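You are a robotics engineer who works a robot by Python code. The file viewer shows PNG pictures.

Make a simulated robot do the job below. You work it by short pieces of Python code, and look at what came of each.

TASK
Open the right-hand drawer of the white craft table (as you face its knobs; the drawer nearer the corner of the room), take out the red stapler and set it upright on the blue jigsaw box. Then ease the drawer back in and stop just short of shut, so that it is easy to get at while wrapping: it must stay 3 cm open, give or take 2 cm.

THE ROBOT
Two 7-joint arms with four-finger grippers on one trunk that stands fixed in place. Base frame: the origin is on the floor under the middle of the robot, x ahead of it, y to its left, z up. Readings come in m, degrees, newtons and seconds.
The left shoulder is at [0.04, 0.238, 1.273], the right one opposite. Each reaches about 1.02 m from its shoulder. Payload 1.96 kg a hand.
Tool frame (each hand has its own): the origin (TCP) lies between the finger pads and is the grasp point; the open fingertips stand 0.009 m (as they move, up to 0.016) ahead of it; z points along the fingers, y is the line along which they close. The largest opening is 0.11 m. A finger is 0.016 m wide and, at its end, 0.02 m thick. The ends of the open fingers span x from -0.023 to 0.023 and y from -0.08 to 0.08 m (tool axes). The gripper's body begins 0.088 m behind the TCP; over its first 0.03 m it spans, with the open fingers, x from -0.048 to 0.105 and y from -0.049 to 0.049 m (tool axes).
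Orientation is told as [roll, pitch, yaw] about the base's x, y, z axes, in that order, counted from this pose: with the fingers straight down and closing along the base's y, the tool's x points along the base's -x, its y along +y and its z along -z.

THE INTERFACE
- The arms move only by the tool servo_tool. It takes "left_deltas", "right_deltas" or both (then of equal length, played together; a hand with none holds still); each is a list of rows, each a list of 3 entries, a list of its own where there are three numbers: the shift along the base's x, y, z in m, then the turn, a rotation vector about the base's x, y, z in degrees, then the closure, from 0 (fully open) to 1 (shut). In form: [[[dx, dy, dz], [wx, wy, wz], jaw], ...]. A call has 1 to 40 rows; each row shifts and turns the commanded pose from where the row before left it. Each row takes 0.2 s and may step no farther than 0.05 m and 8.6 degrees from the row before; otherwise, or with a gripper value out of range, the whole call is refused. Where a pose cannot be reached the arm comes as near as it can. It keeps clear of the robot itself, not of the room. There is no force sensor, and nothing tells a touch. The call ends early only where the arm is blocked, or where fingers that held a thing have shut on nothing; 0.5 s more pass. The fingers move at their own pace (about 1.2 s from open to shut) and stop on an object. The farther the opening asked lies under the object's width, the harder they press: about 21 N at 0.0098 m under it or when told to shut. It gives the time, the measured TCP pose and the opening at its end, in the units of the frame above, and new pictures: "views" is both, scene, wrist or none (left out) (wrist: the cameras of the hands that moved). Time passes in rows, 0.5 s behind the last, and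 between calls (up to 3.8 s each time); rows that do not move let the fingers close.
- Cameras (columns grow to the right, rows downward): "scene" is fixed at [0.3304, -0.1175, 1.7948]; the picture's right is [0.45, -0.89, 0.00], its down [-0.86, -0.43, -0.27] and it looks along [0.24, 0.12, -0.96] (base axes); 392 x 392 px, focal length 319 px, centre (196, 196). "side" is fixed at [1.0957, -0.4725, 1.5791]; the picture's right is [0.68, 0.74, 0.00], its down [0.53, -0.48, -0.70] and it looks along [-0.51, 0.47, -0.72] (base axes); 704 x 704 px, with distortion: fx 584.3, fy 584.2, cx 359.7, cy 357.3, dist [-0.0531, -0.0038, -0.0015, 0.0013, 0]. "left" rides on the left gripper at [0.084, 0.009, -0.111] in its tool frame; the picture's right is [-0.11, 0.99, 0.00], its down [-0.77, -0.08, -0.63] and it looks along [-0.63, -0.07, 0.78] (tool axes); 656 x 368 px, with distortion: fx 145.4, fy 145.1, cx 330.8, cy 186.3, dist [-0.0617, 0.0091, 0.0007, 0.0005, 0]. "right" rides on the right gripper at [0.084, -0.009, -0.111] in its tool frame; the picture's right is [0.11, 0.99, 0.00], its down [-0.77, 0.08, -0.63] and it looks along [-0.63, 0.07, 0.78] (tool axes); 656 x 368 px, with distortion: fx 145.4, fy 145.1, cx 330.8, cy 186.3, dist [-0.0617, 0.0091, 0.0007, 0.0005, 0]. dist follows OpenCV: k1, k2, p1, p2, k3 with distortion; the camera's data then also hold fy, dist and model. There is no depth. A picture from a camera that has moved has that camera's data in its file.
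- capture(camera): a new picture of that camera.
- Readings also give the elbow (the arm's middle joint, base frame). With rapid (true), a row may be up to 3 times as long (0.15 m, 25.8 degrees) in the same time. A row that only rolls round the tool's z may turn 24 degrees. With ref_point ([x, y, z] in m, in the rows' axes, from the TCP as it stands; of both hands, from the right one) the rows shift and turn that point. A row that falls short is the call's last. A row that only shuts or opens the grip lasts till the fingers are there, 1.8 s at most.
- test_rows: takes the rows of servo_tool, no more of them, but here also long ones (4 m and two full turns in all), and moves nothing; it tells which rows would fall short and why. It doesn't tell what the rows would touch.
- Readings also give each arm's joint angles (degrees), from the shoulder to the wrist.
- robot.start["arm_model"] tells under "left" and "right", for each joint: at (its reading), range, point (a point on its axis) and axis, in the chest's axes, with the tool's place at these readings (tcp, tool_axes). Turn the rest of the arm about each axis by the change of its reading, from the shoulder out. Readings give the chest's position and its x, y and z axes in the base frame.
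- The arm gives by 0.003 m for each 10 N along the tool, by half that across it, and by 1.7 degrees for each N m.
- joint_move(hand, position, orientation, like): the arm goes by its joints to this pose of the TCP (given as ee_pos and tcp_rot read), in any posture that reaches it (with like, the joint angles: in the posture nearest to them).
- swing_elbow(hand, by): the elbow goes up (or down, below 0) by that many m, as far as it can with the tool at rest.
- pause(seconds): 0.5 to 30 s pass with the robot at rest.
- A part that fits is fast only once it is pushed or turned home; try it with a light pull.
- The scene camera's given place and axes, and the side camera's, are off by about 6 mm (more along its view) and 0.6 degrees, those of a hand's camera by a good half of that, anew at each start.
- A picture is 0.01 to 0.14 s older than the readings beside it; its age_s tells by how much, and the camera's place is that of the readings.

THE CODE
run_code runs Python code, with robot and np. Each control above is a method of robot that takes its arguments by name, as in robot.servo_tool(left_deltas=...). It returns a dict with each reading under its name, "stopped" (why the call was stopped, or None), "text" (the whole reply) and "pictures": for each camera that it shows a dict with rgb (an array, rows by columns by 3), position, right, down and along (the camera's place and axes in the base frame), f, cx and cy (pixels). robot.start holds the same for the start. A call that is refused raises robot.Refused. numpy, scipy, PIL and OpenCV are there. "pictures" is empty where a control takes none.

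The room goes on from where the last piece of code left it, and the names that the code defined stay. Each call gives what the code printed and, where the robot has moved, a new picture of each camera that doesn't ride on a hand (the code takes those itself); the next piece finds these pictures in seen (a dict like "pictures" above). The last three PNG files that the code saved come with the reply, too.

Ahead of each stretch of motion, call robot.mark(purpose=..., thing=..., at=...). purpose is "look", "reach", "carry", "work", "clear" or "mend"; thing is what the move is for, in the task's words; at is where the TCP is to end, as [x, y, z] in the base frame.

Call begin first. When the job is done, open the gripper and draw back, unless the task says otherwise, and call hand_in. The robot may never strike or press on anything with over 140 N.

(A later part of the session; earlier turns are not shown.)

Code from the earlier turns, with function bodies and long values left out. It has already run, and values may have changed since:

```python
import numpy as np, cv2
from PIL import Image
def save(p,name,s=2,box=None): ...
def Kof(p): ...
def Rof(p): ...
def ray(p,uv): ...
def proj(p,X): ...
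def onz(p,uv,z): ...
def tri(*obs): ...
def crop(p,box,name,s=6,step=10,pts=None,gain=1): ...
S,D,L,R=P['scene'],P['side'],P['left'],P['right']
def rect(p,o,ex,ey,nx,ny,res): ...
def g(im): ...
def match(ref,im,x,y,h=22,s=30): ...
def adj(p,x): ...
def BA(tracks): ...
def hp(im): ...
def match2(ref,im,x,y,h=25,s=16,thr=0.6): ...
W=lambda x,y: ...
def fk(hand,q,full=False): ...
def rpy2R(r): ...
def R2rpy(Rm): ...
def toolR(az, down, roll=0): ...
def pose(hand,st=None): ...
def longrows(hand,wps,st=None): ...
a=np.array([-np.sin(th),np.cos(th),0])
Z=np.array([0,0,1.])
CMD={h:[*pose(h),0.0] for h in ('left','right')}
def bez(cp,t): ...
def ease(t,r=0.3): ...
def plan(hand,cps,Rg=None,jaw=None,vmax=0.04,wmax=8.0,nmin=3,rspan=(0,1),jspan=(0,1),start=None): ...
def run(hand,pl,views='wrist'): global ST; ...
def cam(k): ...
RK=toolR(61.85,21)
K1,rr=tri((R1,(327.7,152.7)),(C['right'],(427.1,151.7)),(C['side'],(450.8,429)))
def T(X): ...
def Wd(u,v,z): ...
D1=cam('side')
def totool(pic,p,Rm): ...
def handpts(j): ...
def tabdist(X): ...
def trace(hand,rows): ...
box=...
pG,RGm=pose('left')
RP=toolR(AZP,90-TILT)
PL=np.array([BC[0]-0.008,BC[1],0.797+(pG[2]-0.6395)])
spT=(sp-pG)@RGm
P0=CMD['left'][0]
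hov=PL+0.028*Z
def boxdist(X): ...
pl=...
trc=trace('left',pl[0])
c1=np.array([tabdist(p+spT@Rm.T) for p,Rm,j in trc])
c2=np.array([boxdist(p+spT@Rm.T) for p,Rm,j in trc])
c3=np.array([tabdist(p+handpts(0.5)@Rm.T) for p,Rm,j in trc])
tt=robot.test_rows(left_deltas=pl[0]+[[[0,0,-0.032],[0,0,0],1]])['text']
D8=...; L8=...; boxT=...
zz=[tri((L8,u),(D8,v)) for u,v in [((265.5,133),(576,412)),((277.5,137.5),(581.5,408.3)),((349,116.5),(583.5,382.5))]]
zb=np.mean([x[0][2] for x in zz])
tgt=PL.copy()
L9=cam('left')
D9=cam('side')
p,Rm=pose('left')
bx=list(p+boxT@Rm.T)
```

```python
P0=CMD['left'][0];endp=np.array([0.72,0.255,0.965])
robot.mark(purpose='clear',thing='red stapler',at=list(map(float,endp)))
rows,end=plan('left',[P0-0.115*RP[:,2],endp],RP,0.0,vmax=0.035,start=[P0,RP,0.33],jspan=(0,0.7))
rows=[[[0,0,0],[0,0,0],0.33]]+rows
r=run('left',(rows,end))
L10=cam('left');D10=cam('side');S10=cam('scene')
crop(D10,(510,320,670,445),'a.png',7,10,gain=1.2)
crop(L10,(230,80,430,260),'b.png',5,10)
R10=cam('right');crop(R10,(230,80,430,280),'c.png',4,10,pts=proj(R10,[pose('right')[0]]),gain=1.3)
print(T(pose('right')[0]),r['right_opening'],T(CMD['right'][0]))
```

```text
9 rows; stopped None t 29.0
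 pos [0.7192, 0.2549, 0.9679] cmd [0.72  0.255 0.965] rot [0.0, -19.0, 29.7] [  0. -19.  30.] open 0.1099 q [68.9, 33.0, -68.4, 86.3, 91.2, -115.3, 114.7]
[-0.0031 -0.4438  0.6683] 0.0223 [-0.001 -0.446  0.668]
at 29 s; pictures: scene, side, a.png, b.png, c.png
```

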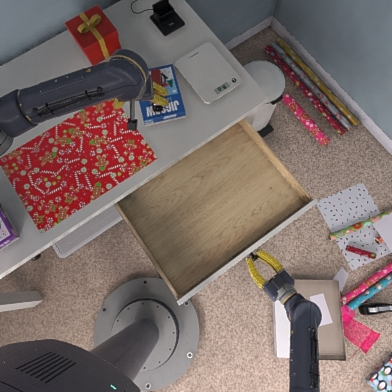

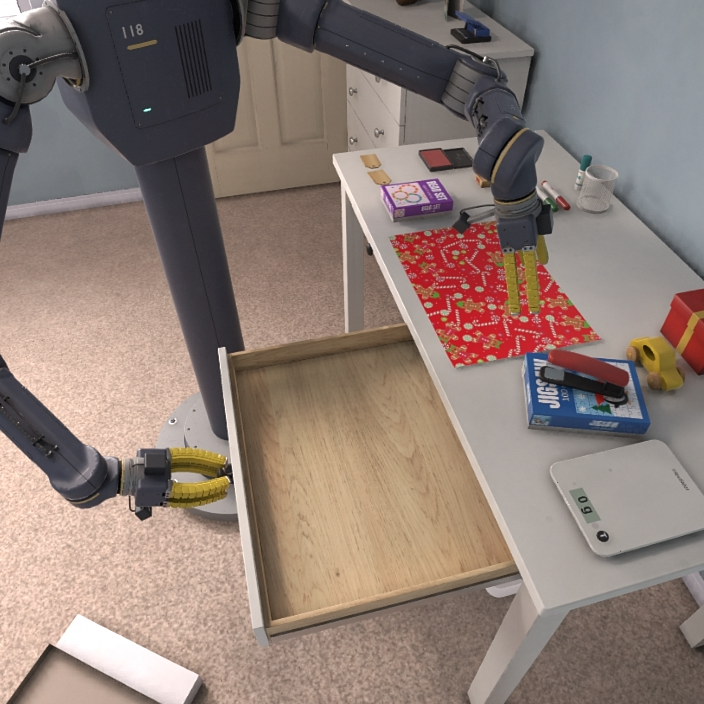

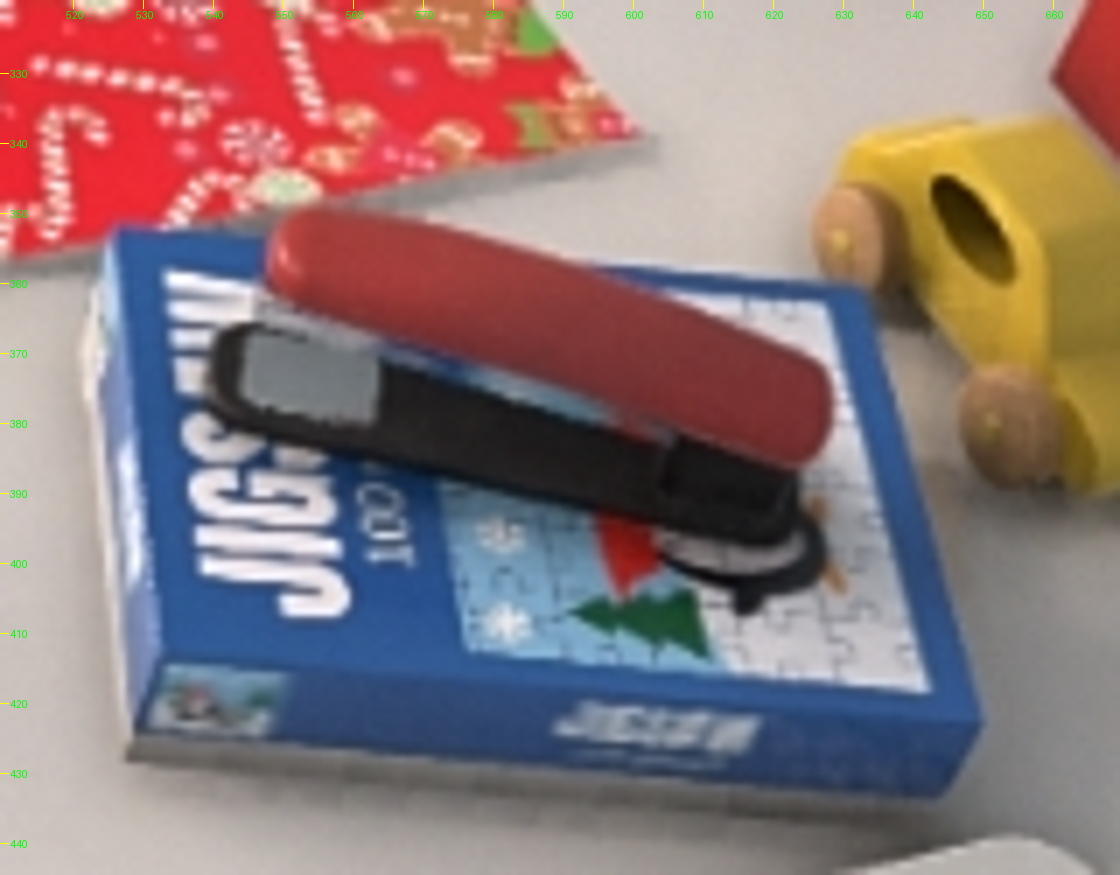

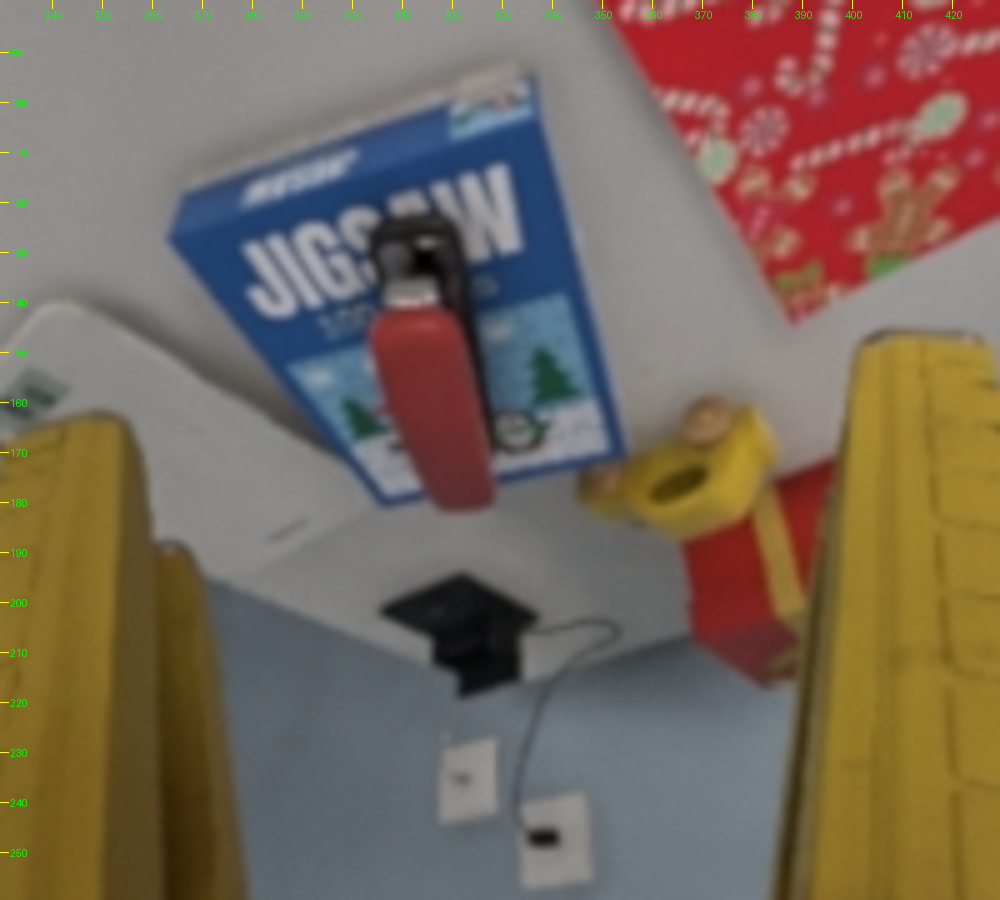

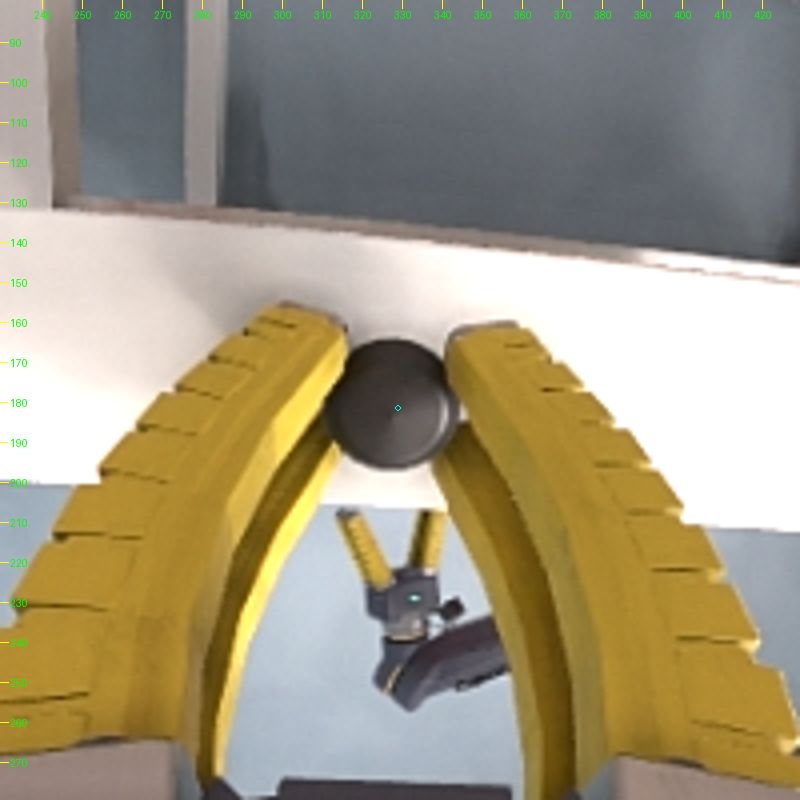

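```python
tgt=Wd(0.0,-0.032,0.668)
pl=plan('right',[tgt],vmax=0.025)
tt=robot.test_rows(right_deltas=pl[0])['text'];print(tt)
if tt.startswith('every'):
    robot.mark(purpose='work',thing='right-hand drawer (ease in to 3 cm open)',at=list(map(float,tgt)))
    r=run('right',pl)
    print(T(pose('right')[0]))
    R11=cam('right');D11=cam('side')
    save(R11,'a.png',2)
    crop(D11,(340,380,480,480),'b.png',8,10,pts=proj(D11,[K1,K1-0.03*a]))
```

```text
every row is in reach
24 rows; stopped None t 34.0
 pos [0.6843, 0.0949, 0.6677] cmd [0.6865 0.0951 0.668 ] rot [0.0, -68.9, 62.2] [ -0.   -69.    61.85] open 0.0241 q [34.1, -0.9, -40.0, 35.7, 121.2, -39.5, -92.9]
[-0.0019 -0.0333  0.6677]
at 34 s; pictures: scene, side, a.png, b.png
```

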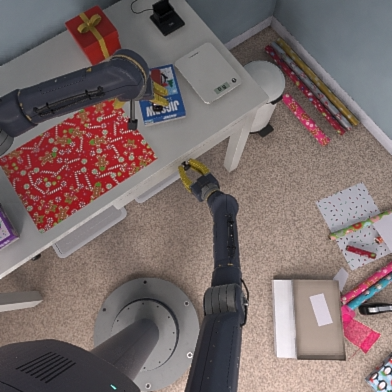

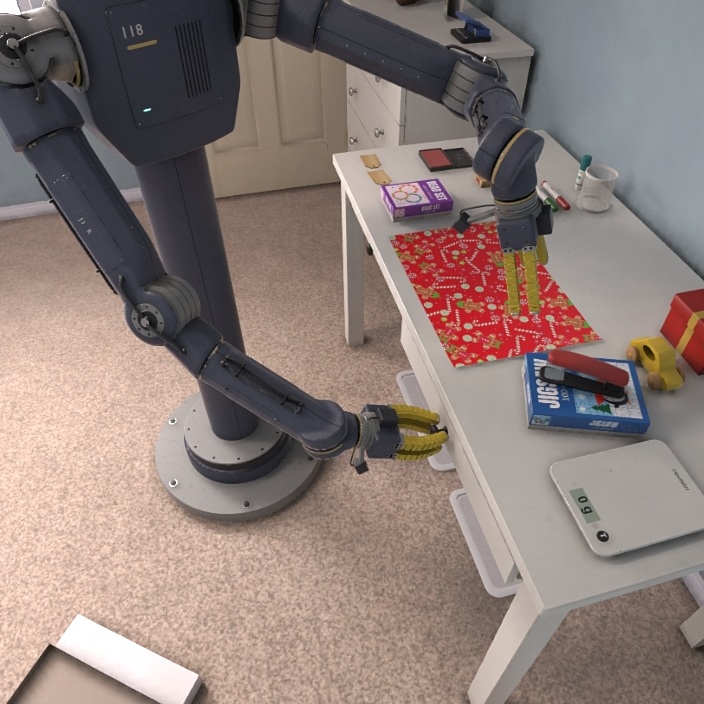

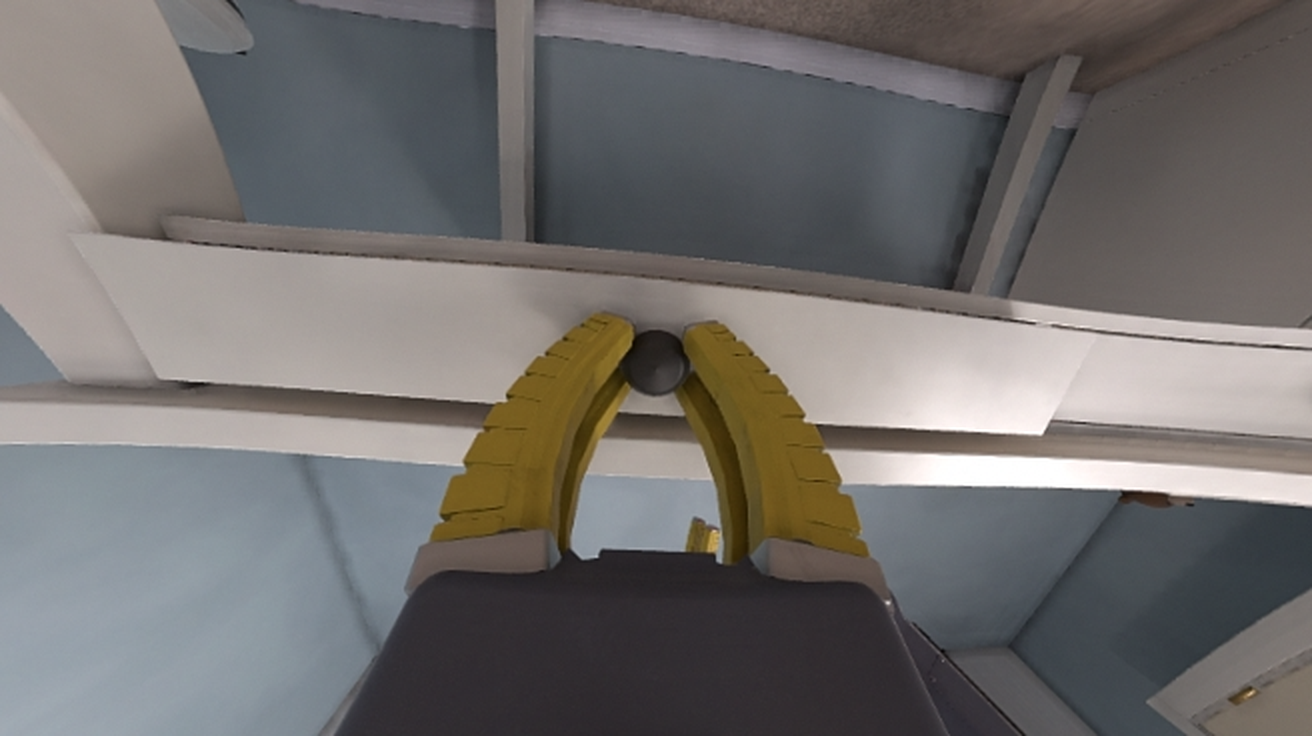

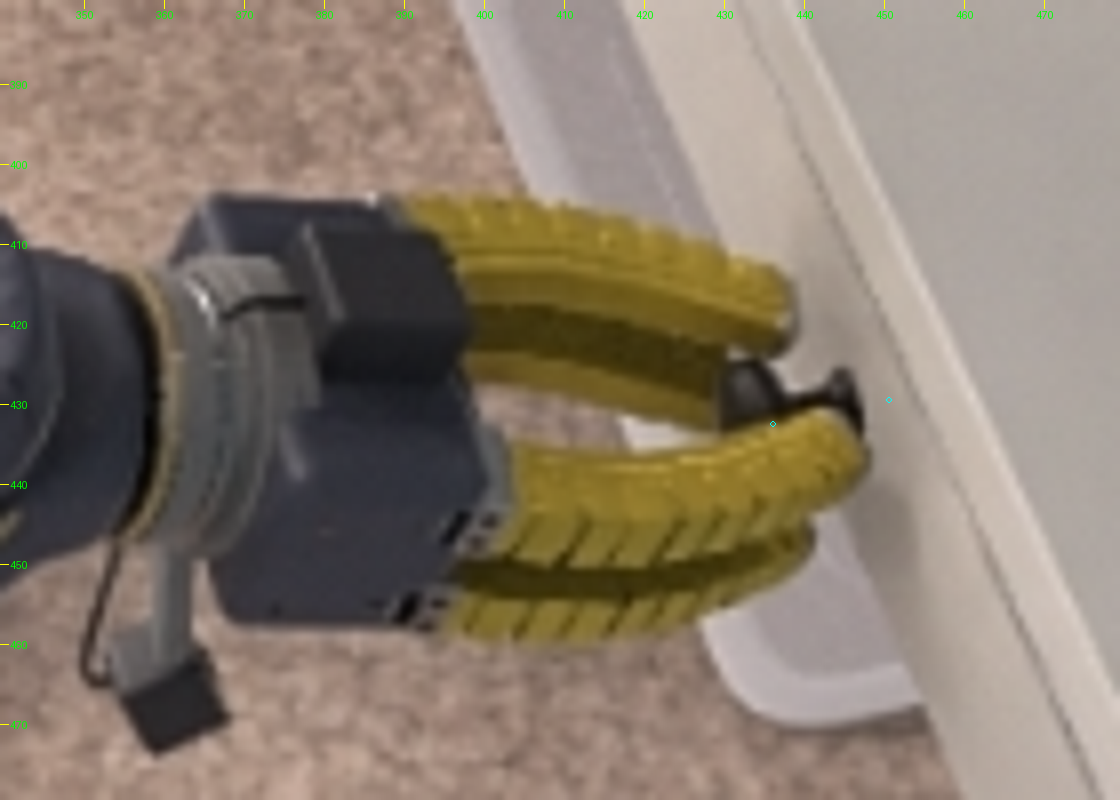

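```python
P0=CMD['right'][0];endp=P0-0.15*a+0.08*Z
robot.mark(purpose='clear',thing='knob of the right-hand drawer',at=list(map(float,endp)))
rows,end=plan('right',[P0-0.08*RK[:,2],endp],RK,0.0,vmax=0.035,start=[P0,RK,0.42],jspan=(0.05,0.7))
r=run('right',([[[0,0,0],[0,0,0],0.42]]+rows,end))
R12=cam('right');D12=cam('side');S12=cam('scene')
crop(D12,(410,405,470,455),'a.png',16,5,pts=proj(D12,[K1-d*a for d in (0,0.01,0.03,0.05)]))
def leftedge(p):
    gg=p['rgb'][415:445,420:460].astype(float).mean(2);ys,xs=np.nonzero(gg<85);return xs.min()+420
px=(proj(D12,K1)-proj(D12,K1-0.03*a))[0,0]/0.03
print('open by',(leftedge(D1)-leftedge(D12))/px)
Image.fromarray(np.hstack([D['rgb'],D12['rgb']])).save('b.png')
Image.fromarray(np.hstack([S['rgb'],S12['rgb']])).resize((1568,784),Image.LANCZOS).save('c.png')
```

```text
8 rows; stopped None t 36.7
 pos [0.6161, -0.0358, 0.7485] cmd [ 0.6158 -0.0371  0.748 ] rot [-0.2, -69.0, 61.9] [ -0.   -69.    61.85] open 0.1099 q [27.7, 27.3, -53.9, 79.4, 109.0, -27.2, -62.7]
open by -0.020558127488627866
at 37 s; pictures: scene, side, a.png, b.png, c.png
```

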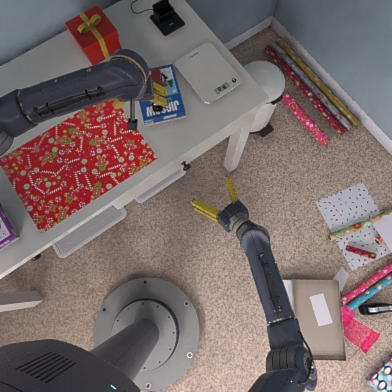

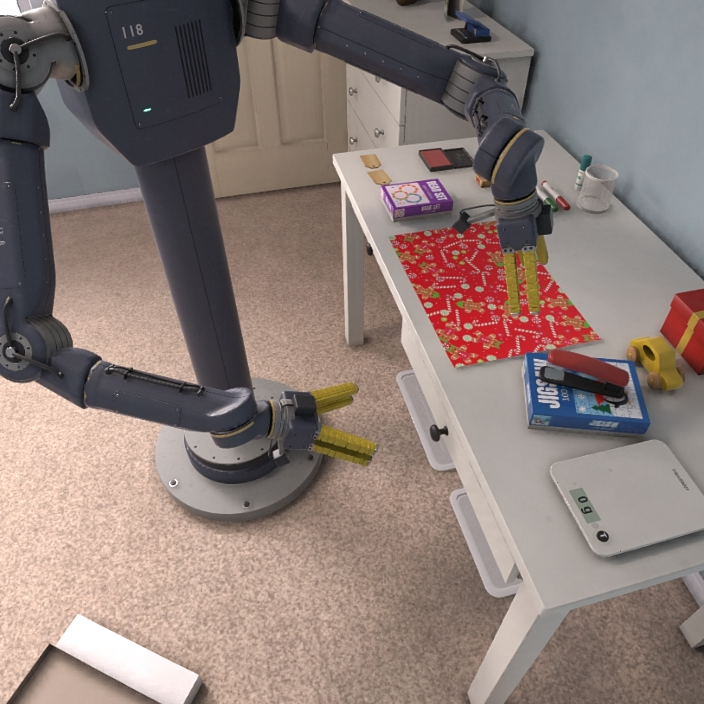

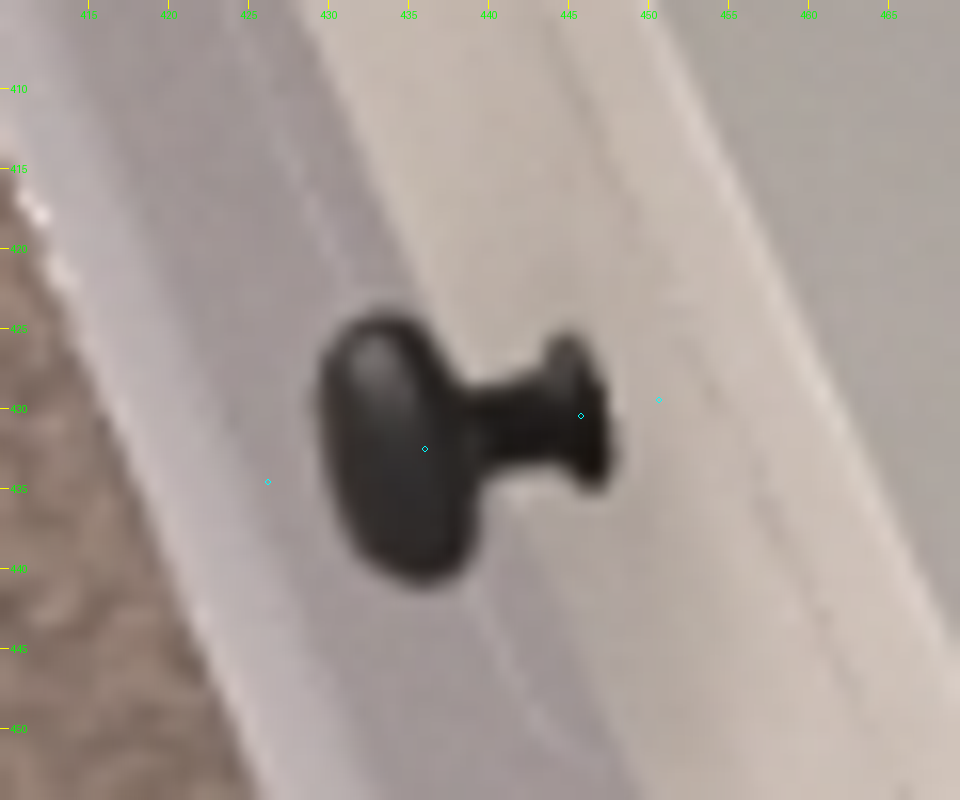

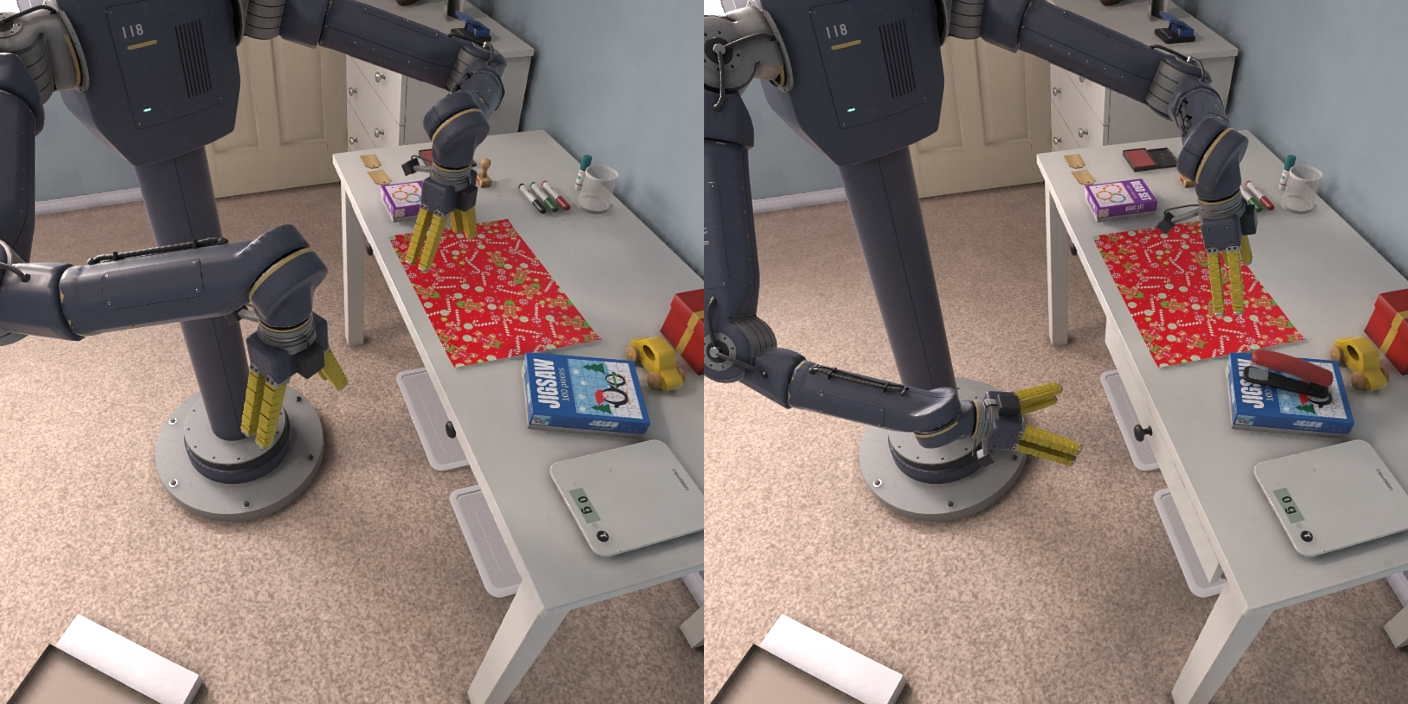

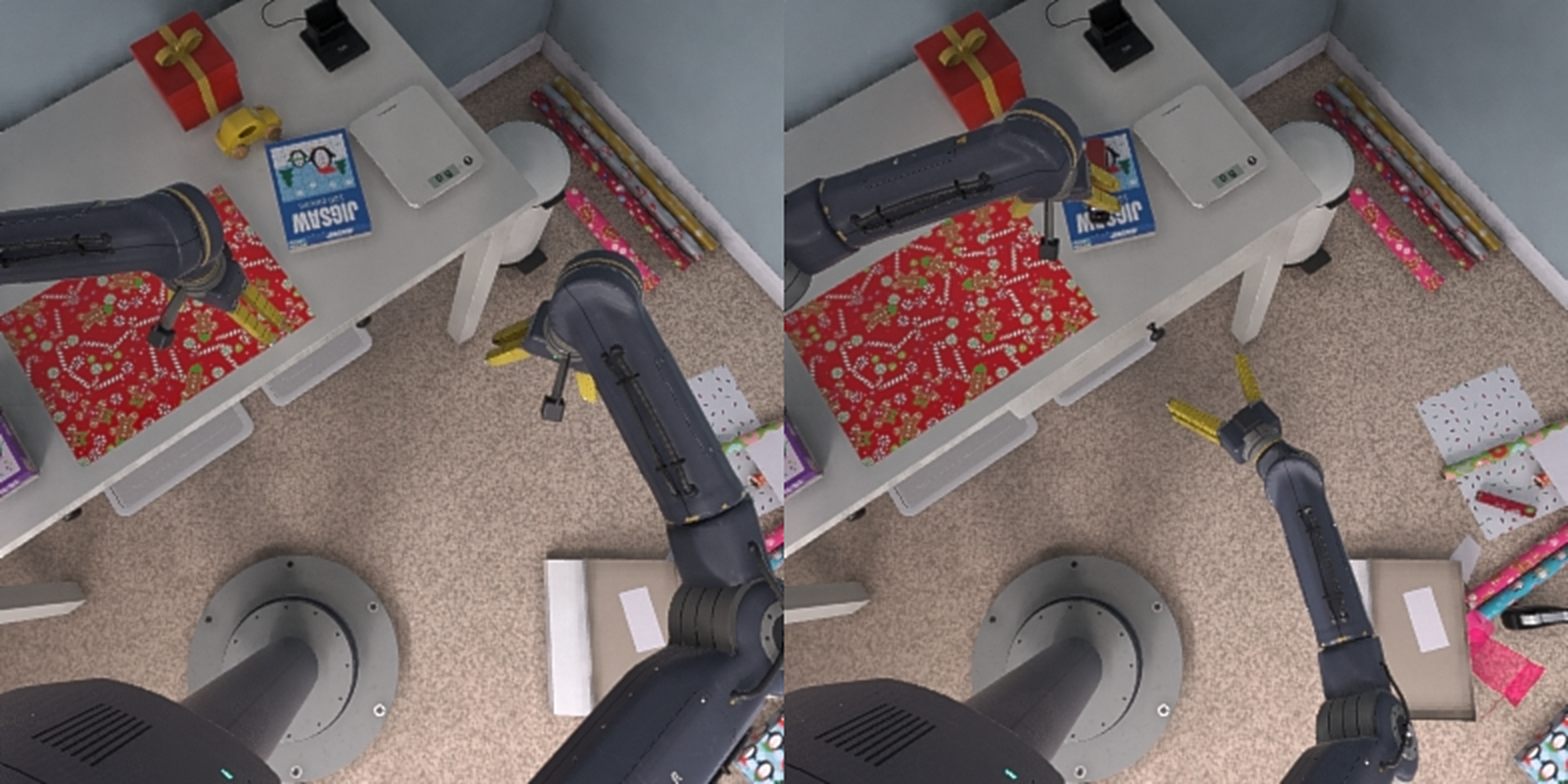

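```python
D13=cam('side')
print(leftedge(D),leftedge(D12),leftedge(D13),'open by',(leftedge(D)-leftedge(D13))/px)
```

```text
446 430 430 open by 0.032893003981804586
at 37 s; pictures: none, as the robot has not moved
```

Request:
hand_in()

```text
Handed in.
```

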